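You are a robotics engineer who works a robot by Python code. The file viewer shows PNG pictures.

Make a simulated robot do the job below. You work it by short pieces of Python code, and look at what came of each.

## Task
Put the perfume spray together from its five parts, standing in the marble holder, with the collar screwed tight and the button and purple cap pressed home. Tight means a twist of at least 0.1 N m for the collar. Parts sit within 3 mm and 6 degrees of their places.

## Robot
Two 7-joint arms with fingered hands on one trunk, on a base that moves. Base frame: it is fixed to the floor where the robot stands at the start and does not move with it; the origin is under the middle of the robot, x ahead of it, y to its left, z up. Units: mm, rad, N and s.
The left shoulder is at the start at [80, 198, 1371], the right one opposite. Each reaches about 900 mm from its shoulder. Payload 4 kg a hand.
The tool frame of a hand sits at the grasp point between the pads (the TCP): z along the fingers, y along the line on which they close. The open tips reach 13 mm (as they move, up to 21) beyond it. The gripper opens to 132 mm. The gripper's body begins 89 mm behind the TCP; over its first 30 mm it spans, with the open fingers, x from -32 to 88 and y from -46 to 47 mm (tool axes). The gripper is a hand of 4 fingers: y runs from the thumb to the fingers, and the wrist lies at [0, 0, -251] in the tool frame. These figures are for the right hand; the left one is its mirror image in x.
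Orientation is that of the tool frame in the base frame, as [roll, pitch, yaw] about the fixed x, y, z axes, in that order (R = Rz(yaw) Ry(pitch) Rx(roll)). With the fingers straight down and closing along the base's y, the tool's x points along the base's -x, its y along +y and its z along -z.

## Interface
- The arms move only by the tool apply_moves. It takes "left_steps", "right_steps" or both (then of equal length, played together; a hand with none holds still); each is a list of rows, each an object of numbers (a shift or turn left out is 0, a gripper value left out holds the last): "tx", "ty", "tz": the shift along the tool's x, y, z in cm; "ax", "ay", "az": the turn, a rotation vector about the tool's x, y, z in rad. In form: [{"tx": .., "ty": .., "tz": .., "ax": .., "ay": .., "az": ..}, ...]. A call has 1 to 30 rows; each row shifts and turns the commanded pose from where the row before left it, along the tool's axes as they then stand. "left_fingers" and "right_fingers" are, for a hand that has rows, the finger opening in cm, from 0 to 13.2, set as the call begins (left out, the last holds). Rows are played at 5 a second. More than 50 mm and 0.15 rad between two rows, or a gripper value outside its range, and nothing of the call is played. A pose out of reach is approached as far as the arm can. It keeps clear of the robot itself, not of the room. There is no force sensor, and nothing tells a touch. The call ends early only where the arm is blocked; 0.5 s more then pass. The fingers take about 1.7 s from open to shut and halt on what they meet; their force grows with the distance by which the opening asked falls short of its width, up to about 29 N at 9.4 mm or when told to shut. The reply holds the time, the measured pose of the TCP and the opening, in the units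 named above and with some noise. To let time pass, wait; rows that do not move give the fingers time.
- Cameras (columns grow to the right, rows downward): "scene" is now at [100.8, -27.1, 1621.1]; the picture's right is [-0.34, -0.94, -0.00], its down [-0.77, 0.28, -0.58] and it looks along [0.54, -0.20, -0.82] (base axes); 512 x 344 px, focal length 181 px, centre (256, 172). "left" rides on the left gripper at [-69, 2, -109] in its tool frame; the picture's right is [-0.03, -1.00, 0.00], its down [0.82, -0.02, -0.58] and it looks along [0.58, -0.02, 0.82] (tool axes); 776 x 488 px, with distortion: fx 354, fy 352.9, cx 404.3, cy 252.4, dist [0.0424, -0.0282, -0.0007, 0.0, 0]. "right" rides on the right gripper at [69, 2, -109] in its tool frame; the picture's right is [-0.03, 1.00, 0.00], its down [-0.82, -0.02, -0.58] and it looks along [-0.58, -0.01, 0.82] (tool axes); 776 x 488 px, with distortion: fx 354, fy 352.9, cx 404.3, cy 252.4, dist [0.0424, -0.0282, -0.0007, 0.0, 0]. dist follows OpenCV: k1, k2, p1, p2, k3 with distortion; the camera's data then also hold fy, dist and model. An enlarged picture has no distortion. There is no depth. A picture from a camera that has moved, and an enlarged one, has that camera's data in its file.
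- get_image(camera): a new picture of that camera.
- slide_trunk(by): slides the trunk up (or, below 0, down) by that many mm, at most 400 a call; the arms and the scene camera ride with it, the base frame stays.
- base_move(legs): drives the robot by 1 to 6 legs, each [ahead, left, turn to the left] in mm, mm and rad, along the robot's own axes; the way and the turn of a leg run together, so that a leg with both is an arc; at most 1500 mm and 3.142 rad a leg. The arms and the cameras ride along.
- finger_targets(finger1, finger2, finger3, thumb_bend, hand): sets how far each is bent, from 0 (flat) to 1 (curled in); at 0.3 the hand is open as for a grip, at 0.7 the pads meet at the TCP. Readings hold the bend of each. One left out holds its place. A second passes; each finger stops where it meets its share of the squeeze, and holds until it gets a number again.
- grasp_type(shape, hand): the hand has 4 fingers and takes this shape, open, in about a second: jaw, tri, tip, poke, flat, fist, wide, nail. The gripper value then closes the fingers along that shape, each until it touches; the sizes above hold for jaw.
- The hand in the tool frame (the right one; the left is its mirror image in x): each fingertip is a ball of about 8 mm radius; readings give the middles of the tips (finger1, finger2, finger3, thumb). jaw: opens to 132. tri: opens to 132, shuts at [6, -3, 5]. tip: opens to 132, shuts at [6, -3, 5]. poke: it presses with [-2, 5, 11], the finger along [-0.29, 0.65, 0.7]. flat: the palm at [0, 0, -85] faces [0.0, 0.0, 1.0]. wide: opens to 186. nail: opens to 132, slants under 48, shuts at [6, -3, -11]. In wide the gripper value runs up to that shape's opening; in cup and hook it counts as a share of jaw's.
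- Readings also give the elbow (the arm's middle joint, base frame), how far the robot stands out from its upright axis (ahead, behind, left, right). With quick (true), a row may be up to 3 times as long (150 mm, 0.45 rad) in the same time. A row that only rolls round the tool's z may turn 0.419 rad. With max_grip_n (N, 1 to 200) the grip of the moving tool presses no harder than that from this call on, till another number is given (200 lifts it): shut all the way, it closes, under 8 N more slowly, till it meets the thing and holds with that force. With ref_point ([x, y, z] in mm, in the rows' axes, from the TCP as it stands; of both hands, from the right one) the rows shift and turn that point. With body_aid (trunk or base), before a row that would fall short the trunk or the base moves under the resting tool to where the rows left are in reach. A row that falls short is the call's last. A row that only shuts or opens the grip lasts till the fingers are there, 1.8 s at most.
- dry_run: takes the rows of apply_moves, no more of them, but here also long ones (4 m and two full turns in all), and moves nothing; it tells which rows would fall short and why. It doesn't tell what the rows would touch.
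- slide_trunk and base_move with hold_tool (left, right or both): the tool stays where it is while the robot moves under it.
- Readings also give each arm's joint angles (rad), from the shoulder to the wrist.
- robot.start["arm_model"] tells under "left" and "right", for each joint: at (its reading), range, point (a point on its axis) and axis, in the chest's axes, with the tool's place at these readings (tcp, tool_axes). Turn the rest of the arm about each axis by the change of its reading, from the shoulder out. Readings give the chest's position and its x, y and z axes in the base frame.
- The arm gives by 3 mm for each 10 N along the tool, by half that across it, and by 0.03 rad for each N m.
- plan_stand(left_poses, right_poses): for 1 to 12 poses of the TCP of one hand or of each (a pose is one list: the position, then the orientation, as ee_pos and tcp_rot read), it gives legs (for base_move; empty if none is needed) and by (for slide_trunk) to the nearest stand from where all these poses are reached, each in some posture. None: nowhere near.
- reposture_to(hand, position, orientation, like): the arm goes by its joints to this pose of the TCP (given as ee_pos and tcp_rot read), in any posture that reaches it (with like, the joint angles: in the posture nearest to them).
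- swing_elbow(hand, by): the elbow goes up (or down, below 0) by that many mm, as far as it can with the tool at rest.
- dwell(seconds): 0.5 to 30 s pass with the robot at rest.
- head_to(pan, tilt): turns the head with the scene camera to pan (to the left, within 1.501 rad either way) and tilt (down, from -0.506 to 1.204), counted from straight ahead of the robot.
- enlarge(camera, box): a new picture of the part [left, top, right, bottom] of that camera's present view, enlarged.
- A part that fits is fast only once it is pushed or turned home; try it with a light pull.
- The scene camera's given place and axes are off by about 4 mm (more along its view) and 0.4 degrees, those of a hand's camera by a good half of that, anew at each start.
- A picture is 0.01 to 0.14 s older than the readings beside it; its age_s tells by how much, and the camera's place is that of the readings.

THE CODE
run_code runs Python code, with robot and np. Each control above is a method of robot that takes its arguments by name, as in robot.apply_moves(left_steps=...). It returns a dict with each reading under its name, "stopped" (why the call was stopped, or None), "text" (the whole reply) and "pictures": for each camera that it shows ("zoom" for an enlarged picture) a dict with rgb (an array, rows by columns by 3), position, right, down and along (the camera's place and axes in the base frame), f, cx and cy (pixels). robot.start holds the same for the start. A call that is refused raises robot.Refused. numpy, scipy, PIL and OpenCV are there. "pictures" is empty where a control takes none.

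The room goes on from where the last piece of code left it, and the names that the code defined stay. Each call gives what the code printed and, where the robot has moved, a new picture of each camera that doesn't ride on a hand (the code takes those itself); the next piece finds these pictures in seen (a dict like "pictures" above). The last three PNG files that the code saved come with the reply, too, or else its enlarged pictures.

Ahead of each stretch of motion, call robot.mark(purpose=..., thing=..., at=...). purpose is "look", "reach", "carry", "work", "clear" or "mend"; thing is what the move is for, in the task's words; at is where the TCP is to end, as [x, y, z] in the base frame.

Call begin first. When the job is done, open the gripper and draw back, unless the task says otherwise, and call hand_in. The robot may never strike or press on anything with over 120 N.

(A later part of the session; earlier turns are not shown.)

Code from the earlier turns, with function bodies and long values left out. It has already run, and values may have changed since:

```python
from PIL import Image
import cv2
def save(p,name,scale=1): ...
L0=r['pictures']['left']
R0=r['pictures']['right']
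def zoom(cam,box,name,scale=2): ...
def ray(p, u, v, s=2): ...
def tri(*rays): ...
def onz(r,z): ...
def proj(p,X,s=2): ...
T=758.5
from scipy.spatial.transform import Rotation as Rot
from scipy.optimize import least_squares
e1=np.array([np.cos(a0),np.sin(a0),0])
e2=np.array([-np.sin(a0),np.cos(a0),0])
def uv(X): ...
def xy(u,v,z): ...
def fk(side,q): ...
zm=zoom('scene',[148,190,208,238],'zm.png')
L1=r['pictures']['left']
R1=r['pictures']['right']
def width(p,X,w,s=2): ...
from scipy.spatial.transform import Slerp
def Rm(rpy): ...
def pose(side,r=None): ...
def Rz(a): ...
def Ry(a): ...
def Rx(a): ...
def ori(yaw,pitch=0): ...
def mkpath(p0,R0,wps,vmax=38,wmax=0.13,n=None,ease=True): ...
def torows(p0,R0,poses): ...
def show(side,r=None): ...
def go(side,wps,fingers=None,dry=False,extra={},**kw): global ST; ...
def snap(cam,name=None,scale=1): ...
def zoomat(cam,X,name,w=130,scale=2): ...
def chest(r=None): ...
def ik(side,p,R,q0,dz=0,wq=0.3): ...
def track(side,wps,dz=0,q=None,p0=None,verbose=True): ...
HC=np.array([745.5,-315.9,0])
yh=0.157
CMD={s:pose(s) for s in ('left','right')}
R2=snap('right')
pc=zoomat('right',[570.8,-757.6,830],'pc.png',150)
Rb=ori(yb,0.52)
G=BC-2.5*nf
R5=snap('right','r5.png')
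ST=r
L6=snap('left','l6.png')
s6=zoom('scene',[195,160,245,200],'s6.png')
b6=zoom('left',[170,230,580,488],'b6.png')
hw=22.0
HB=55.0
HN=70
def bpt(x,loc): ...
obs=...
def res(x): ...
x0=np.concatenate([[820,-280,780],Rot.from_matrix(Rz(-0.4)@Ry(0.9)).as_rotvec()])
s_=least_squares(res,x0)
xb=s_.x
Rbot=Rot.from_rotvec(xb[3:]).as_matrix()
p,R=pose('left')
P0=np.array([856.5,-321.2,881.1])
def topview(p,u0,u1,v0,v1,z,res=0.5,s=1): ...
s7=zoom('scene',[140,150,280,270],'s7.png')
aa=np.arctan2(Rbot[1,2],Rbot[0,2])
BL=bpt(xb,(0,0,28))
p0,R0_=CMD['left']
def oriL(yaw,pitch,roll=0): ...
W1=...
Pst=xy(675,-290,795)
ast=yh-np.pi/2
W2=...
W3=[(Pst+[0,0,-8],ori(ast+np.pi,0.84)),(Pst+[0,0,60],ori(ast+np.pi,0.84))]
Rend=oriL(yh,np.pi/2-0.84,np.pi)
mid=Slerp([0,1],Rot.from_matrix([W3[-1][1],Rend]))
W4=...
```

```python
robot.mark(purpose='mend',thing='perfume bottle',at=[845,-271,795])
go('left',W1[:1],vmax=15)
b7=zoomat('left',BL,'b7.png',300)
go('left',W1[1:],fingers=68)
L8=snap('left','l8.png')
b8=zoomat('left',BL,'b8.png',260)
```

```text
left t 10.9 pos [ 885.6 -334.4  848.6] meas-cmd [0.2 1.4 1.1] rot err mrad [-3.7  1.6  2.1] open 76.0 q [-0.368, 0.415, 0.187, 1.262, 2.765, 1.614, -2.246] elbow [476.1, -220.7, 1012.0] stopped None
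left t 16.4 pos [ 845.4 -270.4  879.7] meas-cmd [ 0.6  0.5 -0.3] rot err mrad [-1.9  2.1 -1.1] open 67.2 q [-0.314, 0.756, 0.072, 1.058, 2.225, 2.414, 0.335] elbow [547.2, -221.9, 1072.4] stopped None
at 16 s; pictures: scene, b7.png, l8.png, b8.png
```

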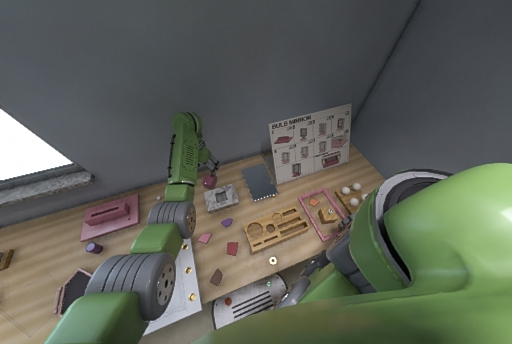

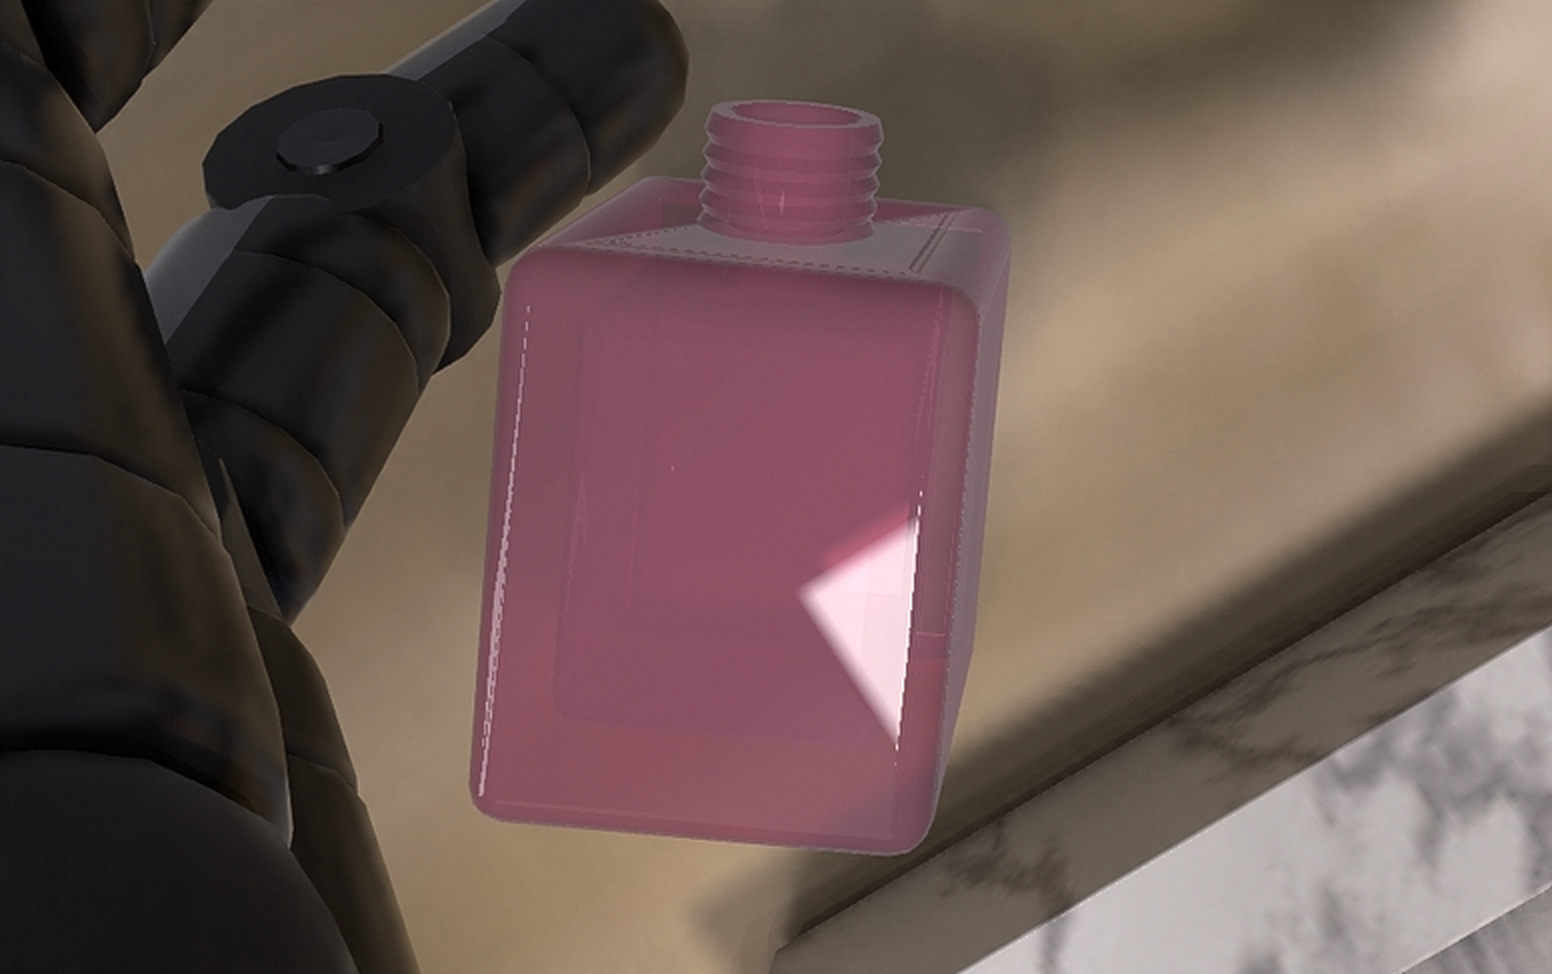

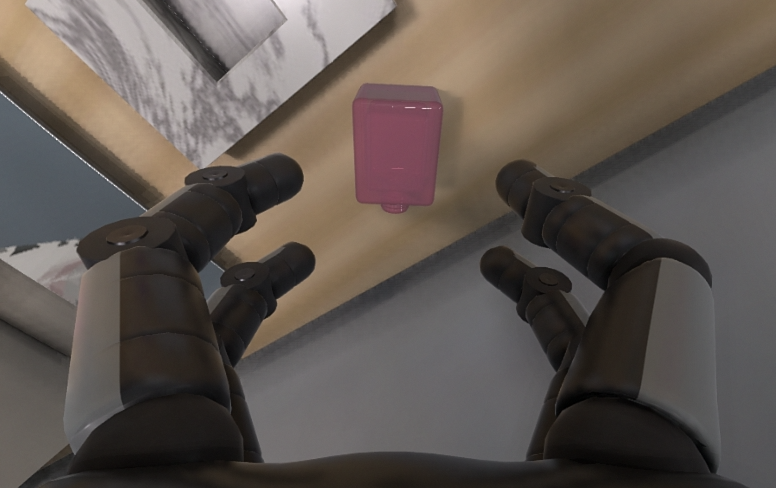

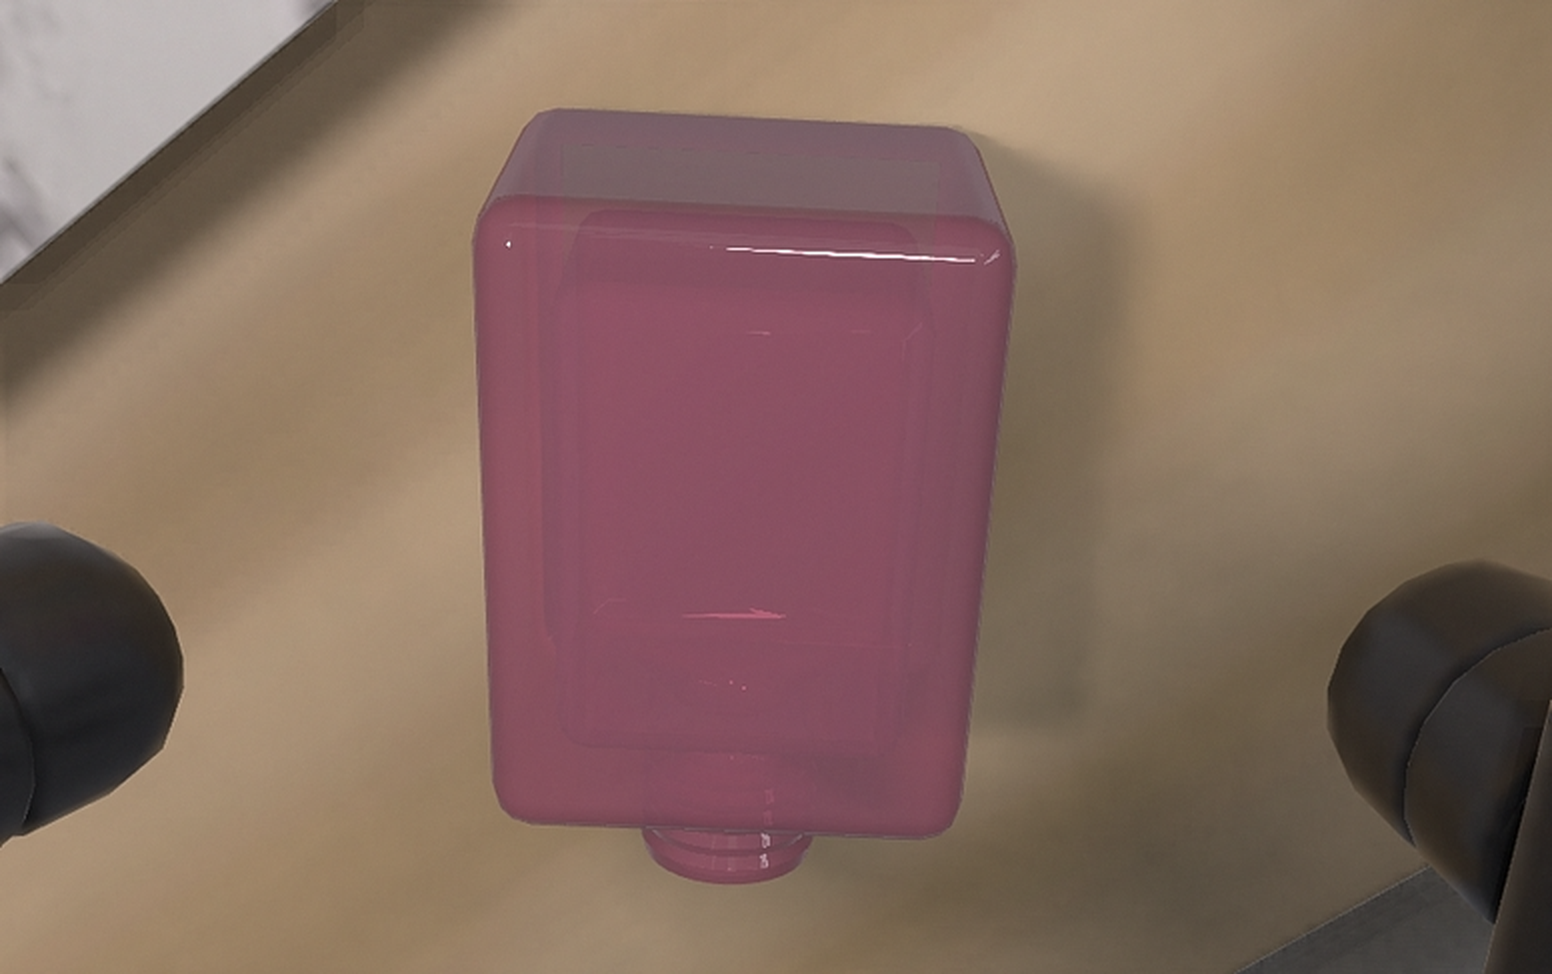

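```python
def raymin(sdf,rays,c,span=45):
    O=np.array([r[0] for r in rays]); D=np.array([r[1] for r in rays]); t0=((np.array(c)-O)*D).sum(1)
    lo=t0-span; hi=t0+span
    for k in range(5):
        ts=np.linspace(lo,hi,21).T; v=sdf(O[:,None,:]+ts[...,None]*D[:,None,:]); i=v.argmin(1); st=(hi-lo)/20; tb=ts[np.arange(len(O)),i]; lo=tb-st; hi=tb+st
    return v.min(1)
def sd_box(X,h,r):
    q=np.abs(X)-(np.array(h)-r); return np.linalg.norm(np.maximum(q,0),axis=-1)+np.minimum(q.max(-1),0)-r
def sd_cyl(X,rad,z0,z1,r=0.3):
    q=np.stack([np.linalg.norm(X[...,:2],axis=-1)-(rad-r),np.abs(X[...,2]-(z0+z1)/2)-((z1-z0)/2-r)],-1); return np.linalg.norm(np.maximum(q,0),axis=-1)+np.minimum(q.max(-1),0)-r
sb8=[(600,110),(900,125),(510,163),(992,182),(473,260),(492,760),(1015,290),(966,780),(560,824),(900,838),(505,812),(953,828),(540,114),(963,133)]
sb7=[(503,300),(471,770),(520,823),(880,855),(950,765),(975,640),(1010,260),(960,206),(670,177),(590,217),(480,812),(926,843),(1003,218),(516,261)]
nb8=[(728,884),(660,868),(795,868)]; nb7=[(795,100),(715,106),(875,116)]
rb_=[ray(b8,*p) for p in sb8]+[ray(b7,*p) for p in sb7]; rn_=[ray(b8,*p) for p in nb8]+[ray(b7,*p) for p in nb7]
def res(x):
    R=Rz(x[3])@Ry(np.pi/2); off=np.array([x[8],x[9],0])
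    out=[]
    for rays,kind in ((rb_,0),(rn_,1)):
        rays=[(o+(off if o[2]>985 and np.allclose(o,b8['position']) else 0),d) for o,d in rays]
        if kind==0: f=lambda X: sd_box((X-x[:3])@R-[0,0,x[5]/2],(x[4]/2,x[4]/2,x[5]/2),x[6])
        else: f=lambda X: sd_cyl((X-x[:3])@R,9.1,x[5]-5,x[7],0.8)
        out.append(raymin(f,rays,BL,70))
    out.append([(x[2]-x[4]/2-T)*0.5,x[8]*0.05,x[9]*0.05]); return np.concatenate(out)
s_=least_squares(res,[820,-258,782,-0.47,46,56,3.5,70,0,0],diff_step=None,x_scale=[1,1,1,0.03,1,1,1,1,1,1]); xb2=s_.x
print(' '.join('%.3f'%v for v in xb2)); print(s_.fun)
```

```text
820.309 -256.654 781.340 -0.490 45.643 57.222 3.769 69.535 3.291 3.879
[ 0.1  0.  -0.2  0.  -0.   0.  -0.   0.1 -0.1 -0.   0.   0.1 -0.1 -0.1
  0.1  0.  -0.   0.   0.2 -0.1 -0.2  0.1  0.2 -0.4  0.1  0.1 -0.   0.1
 -0.1  0.2 -0.2  0.1  0.1 -0.1  0.   0.2  0.2]
at 16 s; pictures: none, as the robot has not moved
```

```python
from scipy.ndimage import map_coordinates, gaussian_filter
def toolcam(p,r,side):
    P,R=pose(side,r); q=dict(p); q['position']=R.T@(p['position']-P)
    for k in ('right','down','along'): q[k]=R.T@p[k]
    return q
def tipedges(side,tips,vis=None,box=(225,130,575,350)):
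    r=robot.enlarge(camera=side,box=list(box)); z=r['pictures']['zoom']; zt=toolcam(z,ST,side)
    g=gaussian_filter(z['rgb'].astype(float).mean(2),0.7); im=z['rgb'].copy(); out=[]
    for k,c in enumerate(tips):
        c=np.array(c); px=proj(zt,c,1); rad=8*zt['f']/((c-zt['position'])@zt['along'])
        base=proj(zt,c+[0,np.sign(c[1])*12,-16],1); a_=np.arctan2(*(px-base)[::-1]); pts=[]
        for a in a_+np.linspace(-1.1,1.1,15):
            rr=np.arange(rad*0.55,rad*1.5,0.25); xs=px[0]+rr*np.cos(a); ys=px[1]+rr*np.sin(a)
            v=map_coordinates(g,[ys,xs],order=1); i=np.argmax(np.gradient(v)); pts.append((xs[i],ys[i])); cv2.circle(im,(int(round(xs[i])),int(round(ys[i]))),1,(255,0,0),-1)
        cv2.circle(im,(int(px[0]),int(px[1])),int(rad),(0,255,0),1)
        out.append((c,[ray(zt,*p,s=1) for p in pts]))
    if vis: Image.fromarray(im).resize((1552,int(im.shape[0]*2))).save(vis)
    return out,zt
eL,ztL=tipedges('left',ST['left_fingertips'],'tl.png'); print(ST['left_fingertips'],ztL['position'],[np.round(ztL[k],4).tolist() for k in ('right','down','along')])
eR,ztR=tipedges('right',ST['right_fingertips'],'tr.png',(130,60,690,412))
def calres(x,e,zt):
    Rr=Rot.from_rotvec(x[3:6]).as_matrix(); out=[]
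    for c,rays in e:
        for o,d in rays:
            d=Rr@d; o=o+x[:3]; v=c-o; out.append(np.linalg.norm(v-(v@d)*d)-x[6])
    return np.concatenate([np.array(out)/0.6,x[:3]/2,x[3:6]/0.004,[(x[6]-8)/0.5]])
for e,zt in ((eL,ztL),(eR,ztR)):
    s_=least_squares(calres,[0,0,0,0,0,0,8],args=(e,zt),loss='soft_l1'); print(np.round(s_.x[:3],2).tolist(),1000*s_.x[3:6],s_.x[6],np.round(s_.fun[:60]*0.6,1))
```

```text
[[-17.9, 42.3, 5.4], [17.8, 42.1, 4.8], [18.8, -42.2, 4.9], [-17.7, -41.9, 5.4]] [ -69.5    1.8 -107.6] [[-0.0255, -0.9997, 0.0005], [0.8167, -0.0212, -0.5767], [0.5766, -0.0142, 0.8169]]
[0.66, -1.6, -2.73] [ 3.8 -0.2  0.3] 8.24002138558081 [ 0.  -0.1 -0.   0.2  0.3  0.3  0.3  0.4  0.4  0.2 -0.   0.   0.1 -0.1
 -0.3 -0.3 -0.6 -0.5 -0.3 -0.3 -0.2 -0.2 -0.   0.   0.   0.   0.1  0.
 -0.  -0.1 -0.1 -0.1 -0.1  0.2  0.5  0.6  0.5 -4.5 -4.4  0.4  0.4  0.4
  0.5  0.1 -0.2  0.1 -0.2 -0.3 -0.2 -0.2  0.1  0.2  0.1  0.   0.1  0.
  0.  -0.  -0.  -0.3]
[-1.8, 0.0, 2.16] [-1.9  2.   4.6] 8.67899402376915 [-0.3 -0.6 -0.6 -0.6 -0.4 -0.3 -0.2  0.   0.2  0.3  0.4  0.4  0.4  0.3
  0.4  0.7  0.3  0.2  0.2  0.1  0.3  0.4  0.2  0.1 -0.1 -0.1 -0.3 -0.4
 -0.6 -0.6 -0.7 -0.5 -0.4 -0.3 -0.1 -0.2 -0.   0.1  0.2  0.2  0.   0.3
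  0.1  0.2  0.6  2.3  3.2 -0.3 -0.   0.   0.   0.   0.2  0.1  0.1 -0.
 -0.2 -0.2 -0.2 -0.1]
at 16 s; pictures: tl.png, tr.png
```

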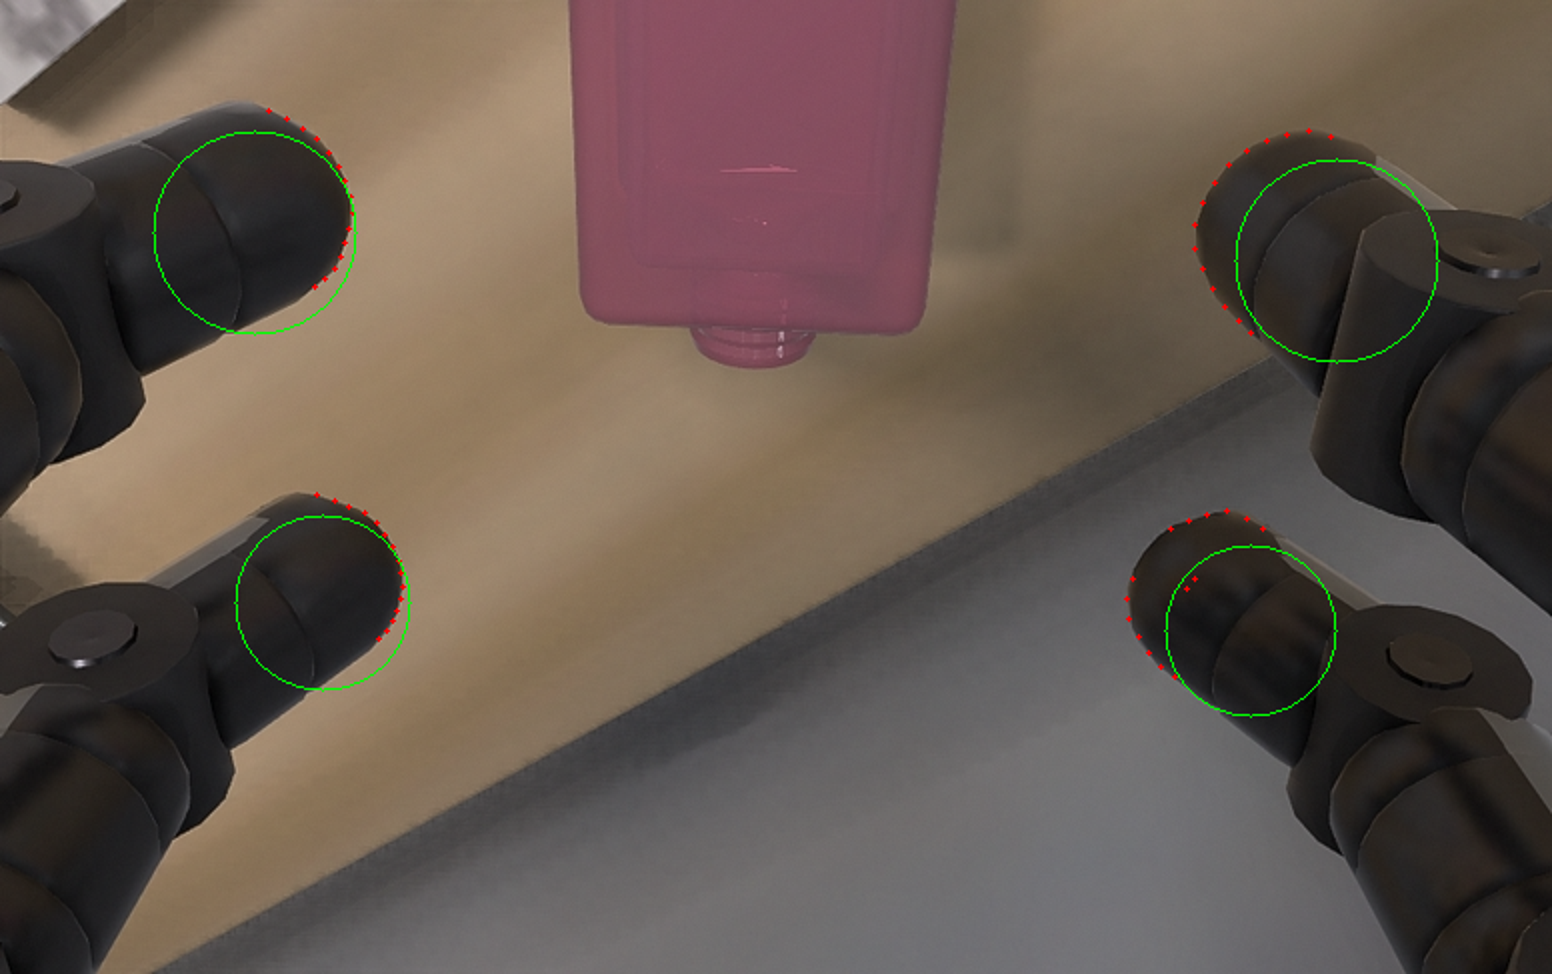

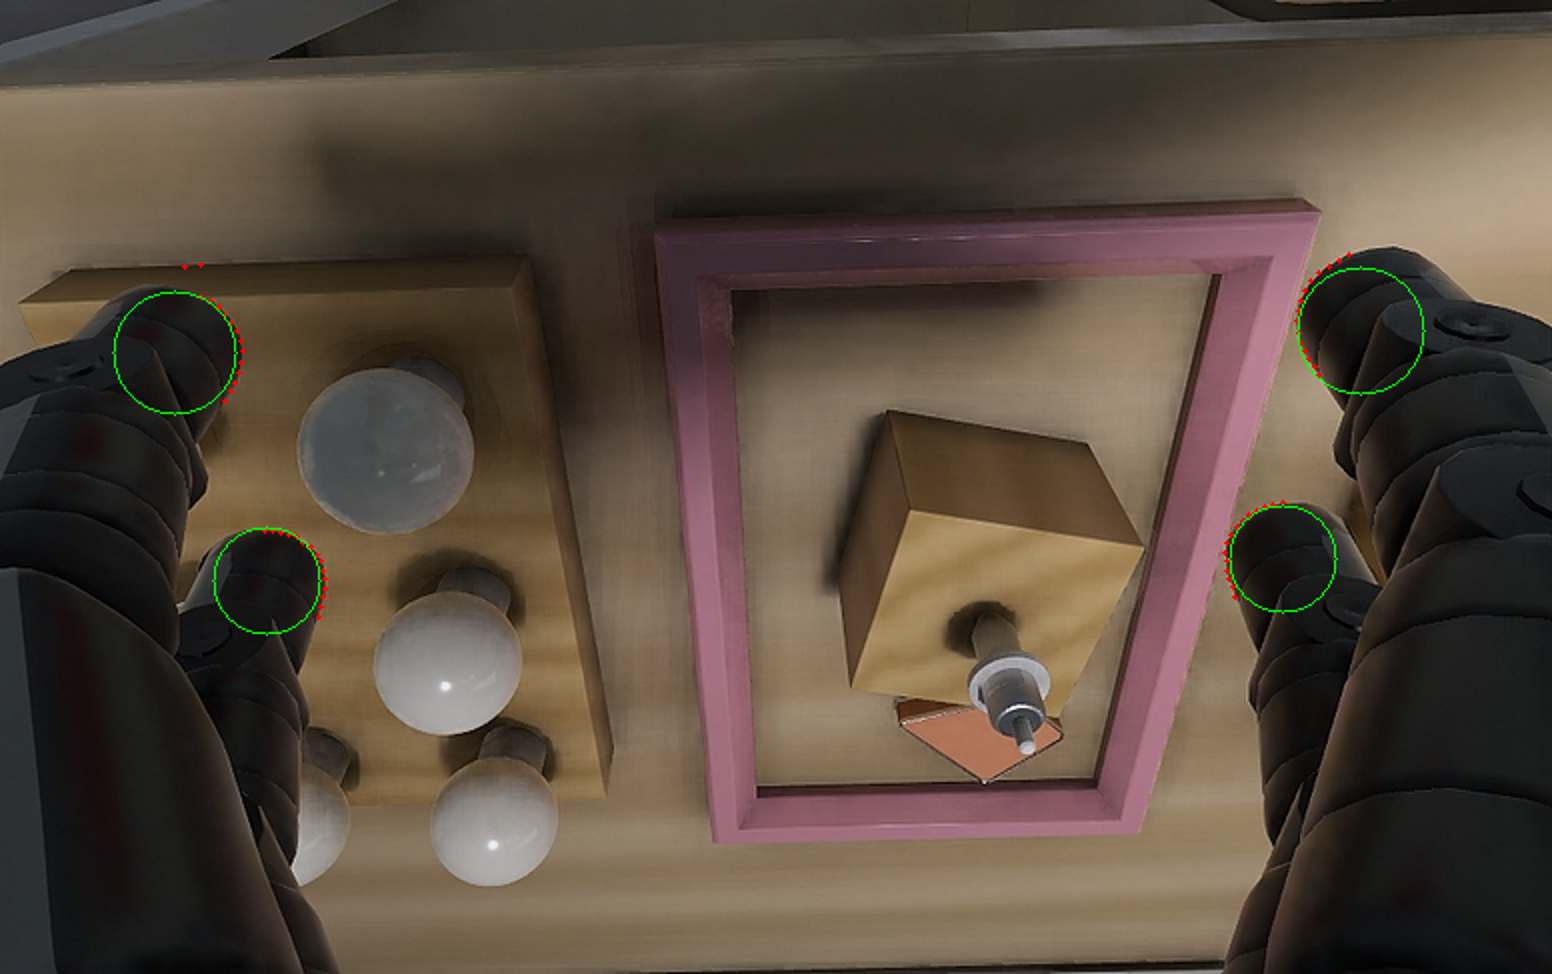

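```python
for p in (pc,R2,R5,snap('right'),snap('right')): print(np.round(p['position'],2).tolist(),np.round(p['along'],4).tolist(),p['age_s'])
for p in (L8,b8,snap('left'),snap('left')): print(np.round(p['position'],2).tolist(),np.round(p['along'],4).tolist(),p['age_s'])
print(CMD['right'][0])
for p,P_,R_ in ((L0,robot.start['left_ee_pos'],robot.start['left_tcp_rot']),(L1,[696.7,-387.2,973.4],[3.141,0.0,-2.983]),(L6,[891.3,-335.8,801.6],[-3.137,0.52,2.732]),(L8,ST['left_ee_pos'],ST['left_tcp_rot'])):
    print(Rm(R_).T@(p['position']-np.array(P_)),[np.round(Rm(R_).T@p[k],4).tolist() for k in ('right','along')])
for p,P_,R_ in ((R0,robot.start['right_ee_pos'],robot.start['right_tcp_rot']),(R1,[490.5,-823.1,971.2],[3.141,-0.002,-2.985]),(R5,[491.6,-824.0,881.6],[3.139,-0.002,-2.985]),(snap('right'),ST['right_ee_pos'],ST['right_tcp_rot'])):
    print(Rm(R_).T@(p['position']-np.array(P_)),[np.round(Rm(R_).T@p[k],4).tolist() for k in ('right','along')])
```

```text
[423.8, -834.4, 990.1] [0.5699, 0.0766, -0.8181] 0.021
[423.8, -834.4, 990.1] [0.5699, 0.0766, -0.8181] 0.021
[421.1, -833.9, 991.4] [0.573, 0.0777, -0.8159] 0.04
[422.7, -834.2, 990.7] [0.5718, 0.0763, -0.8169] 0.023
[422.7, -834.2, 990.7] [0.5718, 0.0763, -0.8169] 0.023
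[782.9, -240.2, 987.4] [0.5183, -0.251, -0.8175] 0.023
[782.9, -240.2, 987.4] [0.5183, -0.251, -0.8175] 0.023
[782.9, -240.2, 987.4] [0.5183, -0.251, -0.8175] 0.023
[782.9, -240.2, 987.4] [0.5183, -0.251, -0.8175] 0.023
[ 490.7 -824.6  881.2]
[ -68.     2.2 -110.3] [[-0.0273, -0.9997, -0.0008], [0.5775, -0.0164, 0.8163]]
[ -69.9    3.4 -109.1] [[-0.0246, -0.9997, -0.002], [0.579, -0.0159, 0.8151]]
[ -69.8    1.2 -109.4] [[-0.0281, -0.9996, 0.0009], [0.5774, -0.0155, 0.8163]]
[ -69.5    1.8 -107.6] [[-0.0255, -0.9997, 0.0005], [0.5766, -0.0142, 0.8169]]
[  70.3    0.9 -109. ] [[-0.0245, 0.9997, 0.0002], [-0.5751, -0.0144, 0.8181]]
[  69.1    1.9 -111.5] [[-0.0242, 0.9998, 0.0008], [-0.5779, -0.0146, 0.8161]]
[  71.4    1.5 -109.7] [[-0.0256, 0.9996, -0.0001], [-0.5797, -0.0147, 0.8147]]
[  70.1    0.8 -109.1] [[-0.0256, 0.9997, 0.0013], [-0.5783, -0.0159, 0.8157]]
at 16 s; pictures: none, as the robot has not moved
```

```python
aa=-0.49; av=np.array([np.cos(aa),np.sin(aa),0]); BL=np.array([818.7,-258.6,781.3])+28.6*av
Rg=oriL(aa,0,np.pi)
go('left',[(np.array([BL[0],BL[1],822]),Rg)],vmax=16)
L9=snap('left','l9.png')
```

```text
left t 17.8 pos [ 845.2 -271.6  821.4] meas-cmd [ 1.3  0.5 -0.6] rot err mrad [-1.3  3.   0. ] open 67.2 q [-0.316, 0.771, -0.03, 0.988, 2.402, 2.143, 0.496] elbow [540.1, -222.2, 1061.3] stopped None
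at 18 s; pictures: scene, l9.png
```

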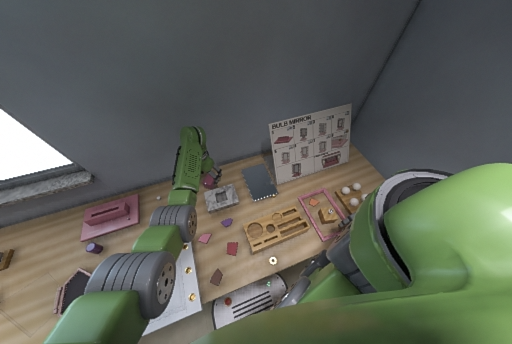

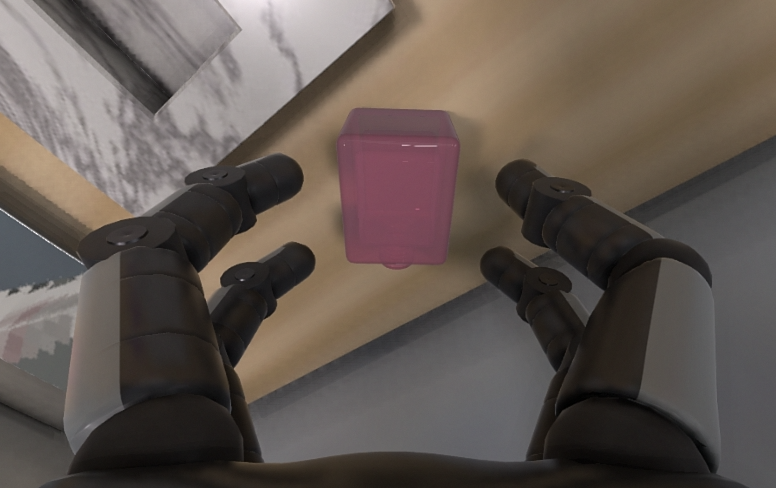

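```python
go('left',[(np.array([BL[0],BL[1],796]),Rg)],vmax=10)
L10=snap('left','l10.png')
```

```text
left t 19.3 pos [ 845.5 -270.5  795.6] meas-cmd [ 1.6  1.6 -0.4] rot err mrad [0.4 2.  0. ] open 67.2 q [-0.316, 0.792, -0.073, 0.929, 2.471, 2.018, 0.567] elbow [540.0, -221.5, 1061.8] stopped None
at 19 s; pictures: scene, l10.png
```

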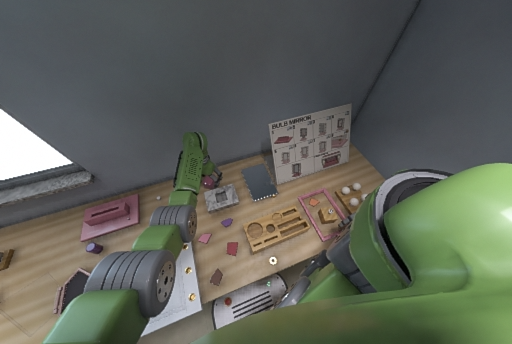

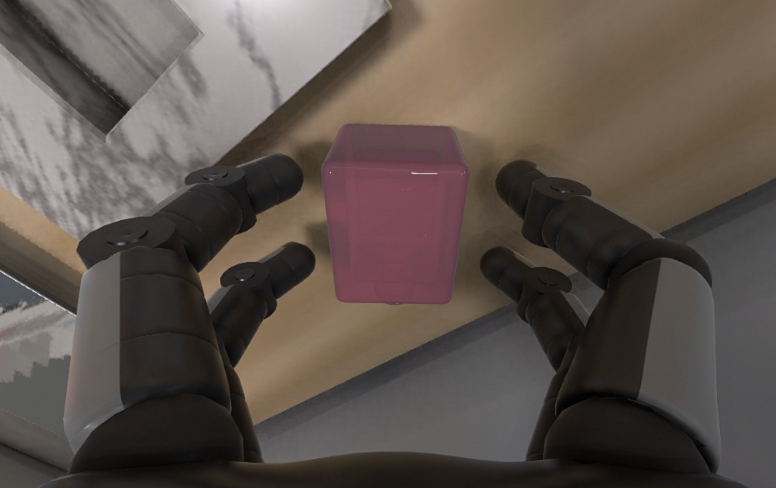

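```python
def grip(side,mm,n=None,rows=1):
    global ST
    kw={side+'_steps':[{'tz':0.0}]*rows,side+'_fingers':mm/10}
    if n: kw['max_grip_n']=n
    r=robot.apply_moves(**kw); ST=r; show(side); print('  tips',r[side+'_fingertips'],'bend',r[side+'_bend']); return r
grip('left',0,15)
L11=snap('left','l11.png')
```

```text
left t 20.8 pos [ 845.6 -270.7  795.6] meas-cmd [ 1.7  1.4 -0.4] rot err mrad [-0.5  0.3 -0. ] open 41.2 q [-0.316, 0.792, -0.073, 0.929, 2.471, 2.016, 0.567] elbow [542.1, -223.4, 1059.0] stopped None
  tips [[-17.9, 29.0, 5.0], [17.7, 28.8, 5.4], [18.0, -28.1, 5.2], [-18.0, -28.0, 4.8]] bend [0.57, 0.57, 0.58, 0.58]
at 21 s; pictures: scene, l11.png
```

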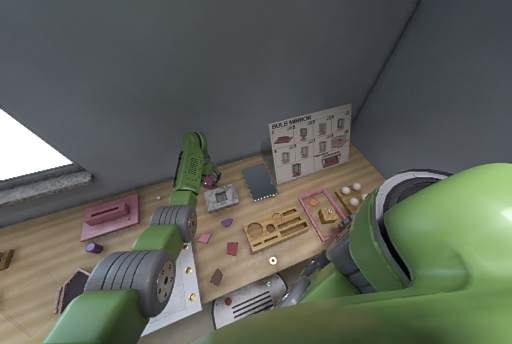

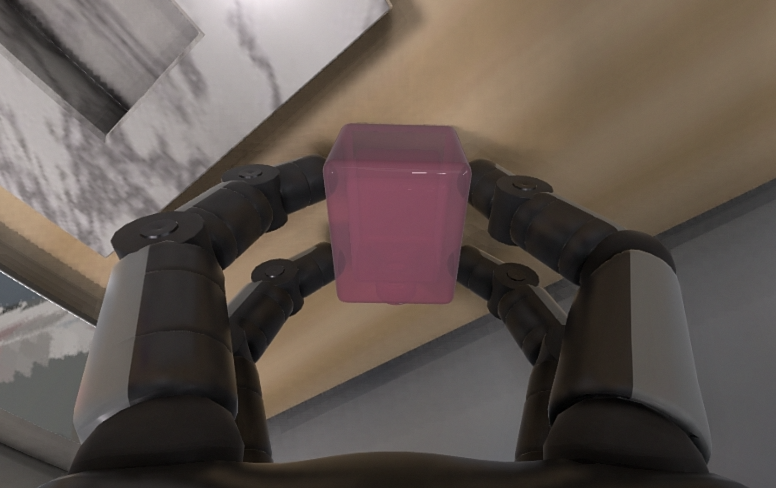

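```python
ast=yh-np.pi/2; Pst=xy(675,-292,796); Rs=oriL(ast,0,np.pi)
robot.mark(purpose='mend',thing='perfume bottle',at=Pst.tolist())
W=[(np.array([BL[0],BL[1],835]),Rg),(xy(760,-350,852),oriL(aa-0.3,0,np.pi)),(xy(690,-300,845),oriL(ast+0.1,0,np.pi)),(Pst+[0,0,20],Rs)]
go('left',W,vmax=28)
L12=snap('left','l12.png')
s12=zoom('scene',[160,170,250,240],'s12.png')
```

```text
left t 23.4 pos [ 714.  -175.6  816.7] meas-cmd [0.  0.8 0.7] rot err mrad [ 0.6  2.7 -1.2] open 40.4 q [-0.143, 0.119, 0.386, 1.468, 2.079, 2.601, -0.922] elbow [419.5, -179.9, 981.1] stopped None
at 23 s; pictures: scene, l12.png, s12.png
```

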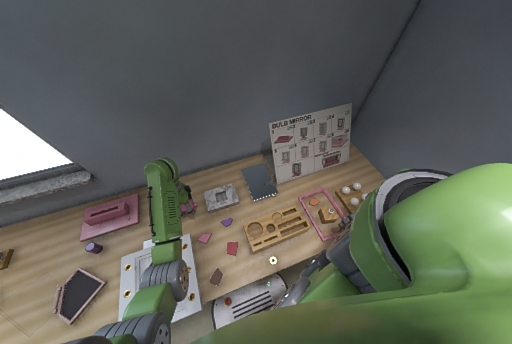

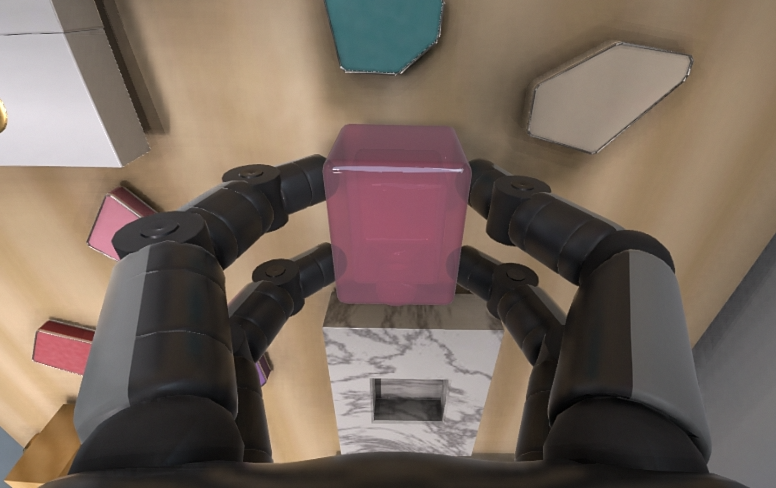

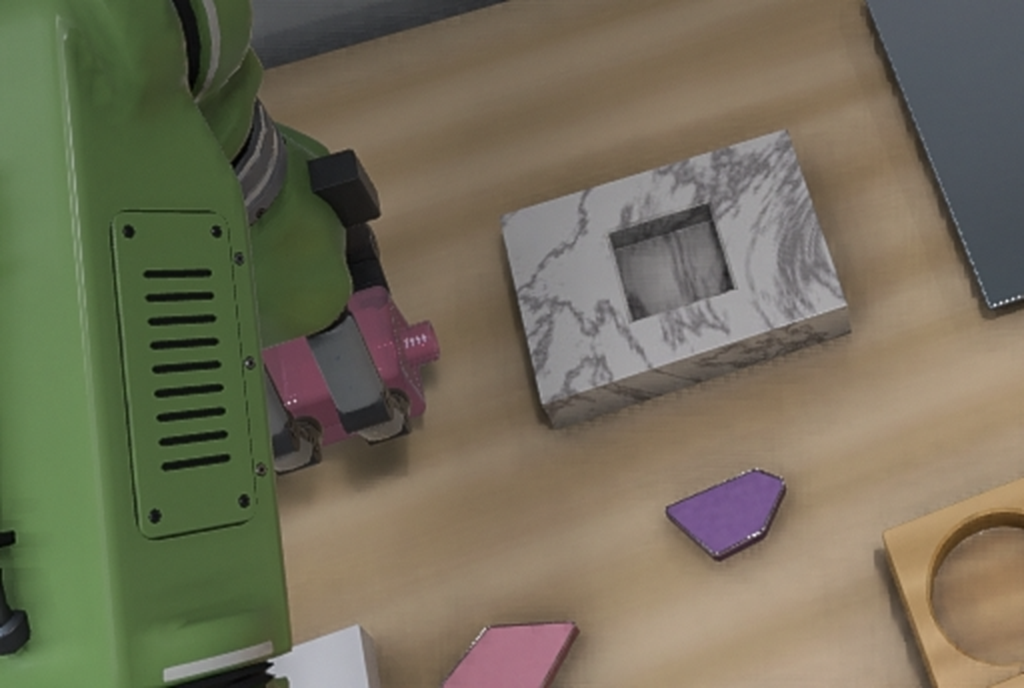

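```python
go('left',[(Pst+[0,0,-0.7],Rs)],vmax=8)
grip('left',74)
L13=snap('left','l13.png')
b13=zoomat('left',Pst+[0,0,0],'b13.png',330)
```

```text
left t 24.8 pos [ 714.1 -175.2  794.4] meas-cmd [ 0.1  1.2 -0.9] rot err mrad [-2.6 -3.  -0.2] open 40.4 q [-0.143, 0.14, 0.307, 1.475, 2.178, 2.477, -0.822] elbow [415.7, -177.5, 974.5] stopped None
left t 26.2 pos [ 714.2 -175.4  794.3] meas-cmd [ 0.2  1.  -1. ] rot err mrad [-2.2 -5.   1.8] open 73.4 q [-0.143, 0.14, 0.305, 1.475, 2.18, 2.473, -0.82] elbow [415.7, -177.5, 974.5] stopped None
  tips [[-18.3, 43.8, 5.4], [17.7, 43.8, 5.3], [18.4, -44.3, 5.5], [-17.7, -45.3, 5.4]] bend [0.48, 0.48, 0.48, 0.48]
at 26 s; pictures: scene, l13.png, b13.png
```

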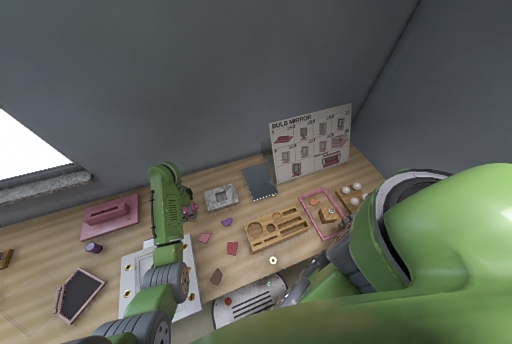

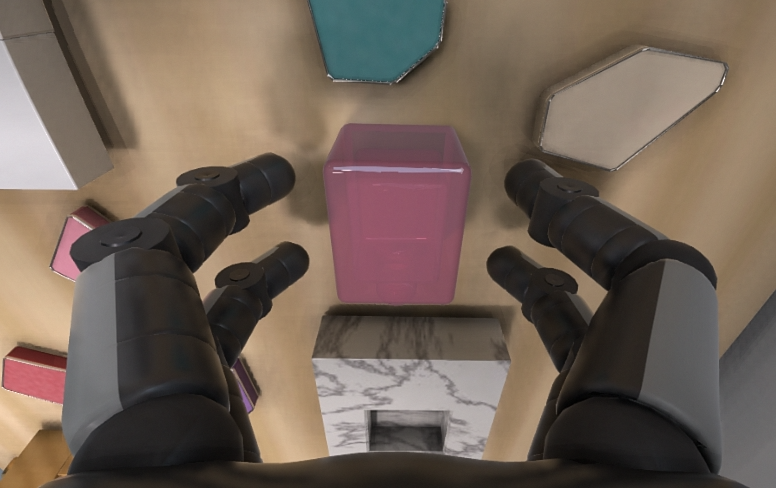

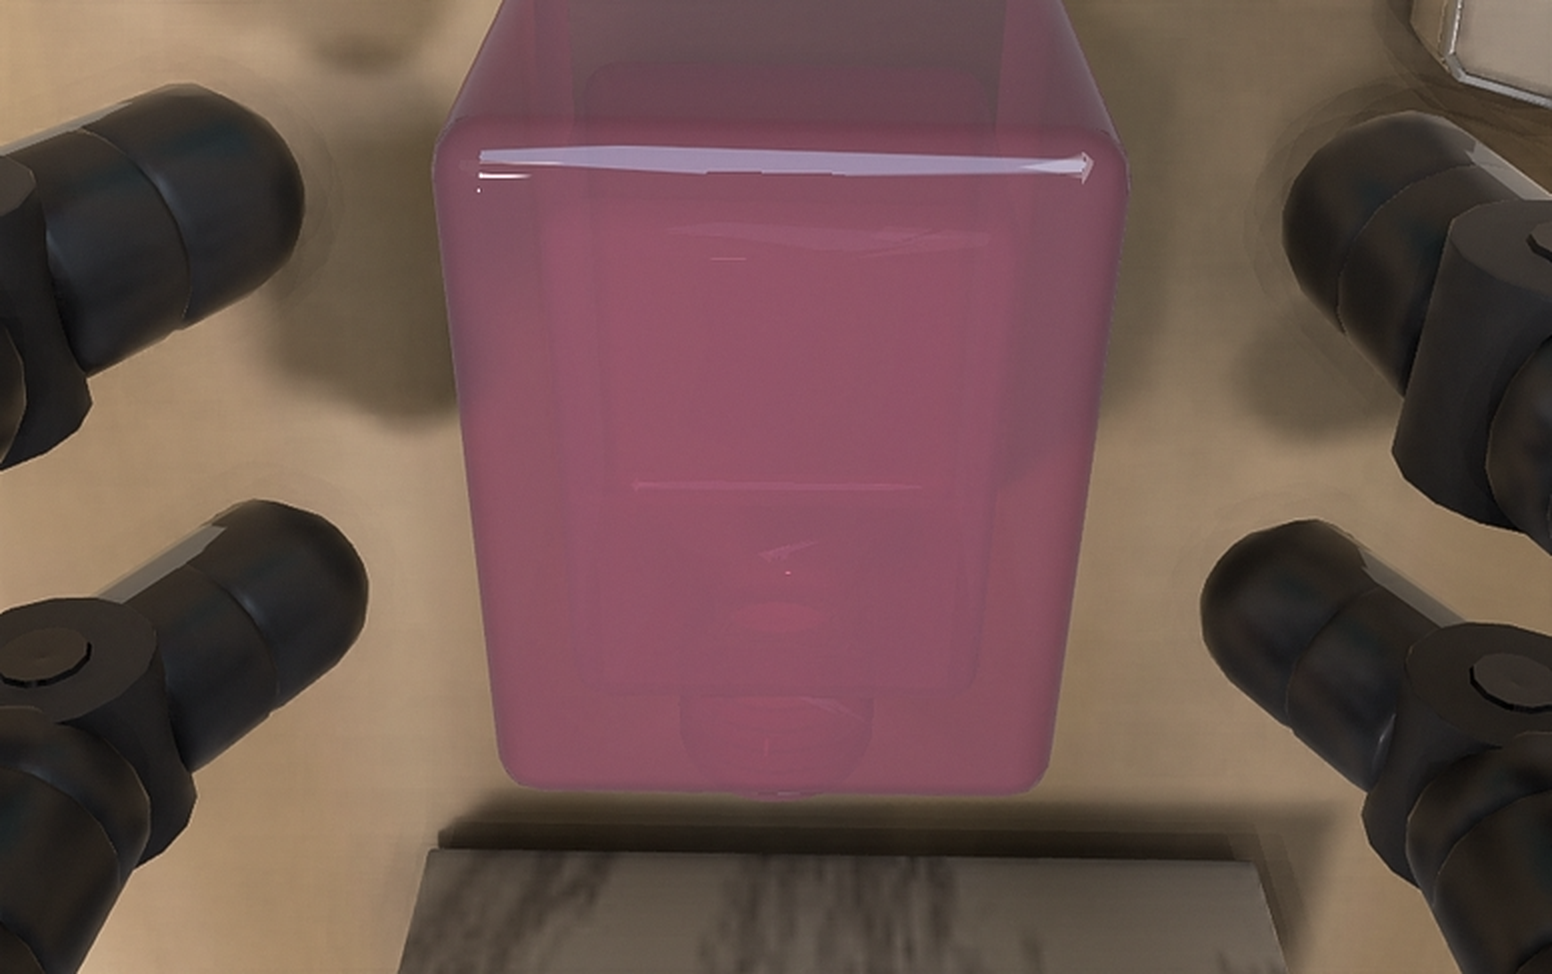

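```python
CAL={}
def mkcal(zt,x):
    Rr=Rot.from_rotvec(x[3:6]).as_matrix()
    return dict(position=zt['position']+x[:3],**{k:Rr@zt[k] for k in ('right','down','along')})
CAL['left']=mkcal(ztL,least_squares(calres,[0,0,0,0,0,0,8],args=(eL,ztL),loss='soft_l1').x)
CAL['right']=mkcal(ztR,least_squares(calres,[0,0,0,0,0,0,8],args=(eR,ztR),loss='soft_l1').x)
def intool(p,side): q=dict(p); q.update(CAL[side]); return q
def inworld(p,side,PR=None):
    P,R=PR or CMD[side]; q=dict(p); q['position']=P+R@CAL[side]['position']
    for k in ('right','down','along'): q[k]=R@CAL[side][k]
    return q
def fitbottle(rays,neck,p0,R0,prior=None):
    def res(x):
        R=Rot.from_rotvec(x[3:6]).as_matrix()@R0; P=p0+x[:3]; c=P+R@[0,0,28.6]
        out=[raymin(lambda X: sd_box((X-P)@R-[0,0,28.6],(22.82,22.82,28.6),3.8),rays,c,70)]
        if neck: out.append(raymin(lambda X: sd_cyl((X-P)@R,9.1,52,69.5,0.8),neck,c,70))
        out.append(x[3:6]*(prior or 3)); out.append(x[:3]*0.005)
        return np.concatenate(out)
    s=least_squares(res,np.zeros(6),x_scale=[1,1,1,.03,.03,.03]); 
    return p0+s.x[:3],Rot.from_rotvec(s.x[3:6]).as_matrix()@R0,s.x,s.fun
w=inworld(b13,'left'); w1=inworld(L13,'left')
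rays=[ray(w,*p) for p in [(500,5),(445,128),(433,180),(497,740),(550,790),(1010,796),(1050,755),(1130,190),(1112,115),(1062,5),(512,780),(1040,786)]]+[ray(w1,*p,s=1) for p in [(355,123.5),(445,125)]]
av=np.array([np.cos(ast),np.sin(ast),0])
P,R,x,f=fitbottle(rays,[ray(w,780,802)],np.array([Pst[0],Pst[1],781.3])-28.6*av,Rz(ast)@Ry(np.pi/2),prior=10)
print(P,x[:3],1000*x[3:],f)
```

```text
[ 708.3 -147.1  783.5] [-1.2  1.1  2.2] [-2.8  6.7  2. ] [ 0.1 -0.1 -0.1 -0.1 -0.1  0.  -0.2 -0.1  0.1 -0.1  0.   0.2 -0.   0.1
  0.  -0.   0.1  0.  -0.   0.   0. ]
at 26 s; pictures: none, as the robot has not moved
```

```python
Pb=P.copy(); phi=0.87
R2g=ori(ast+np.pi,phi); Cc=Pb+38.5*av+[0,0,2.6]; G2=Cc-5*R2g[:,2]
print(G2,Rot.from_matrix(CMD['left'][1].T@R2g).as_rotvec())
Rmid=ori(ast+np.pi,phi/2); Gm=(Pb+33*av+[0,0,7])-5*Rmid[:,2]
go('left',[(Gm,Rmid),(G2,R2g)],dry=True,wmax=0.08)
go('left',[(Gm,Rmid),(G2,R2g)],wmax=0.08)
L14=snap('left','l14.png'); b14=zoom('left',[235,90,565,400],'b14.png')
```

```text
[ 715.  -188.9  789.3] [ 0.  -0.9  0. ]
13 every row is in reach
left fingertips at the last pose, as now bent (base frame): [[669.0, -180.0, 799.0], [673.0, -203.0, 772.0], [760.0, -189.0, 772.0], [757.0, -166.0, 799.0]]
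left t 29.1 pos [ 715.2 -187.4  789.3] meas-cmd [ 0.2  1.5 -0. ] rot err mrad [-2.9 -0.9  2.3] open 73.5 q [-0.56, 0.431, 0.18, 0.894, 1.375, 2.52, -0.562] elbow [466.3, -260.8, 1012.7] stopped None
at 29 s; pictures: scene, l14.png, b14.png
```

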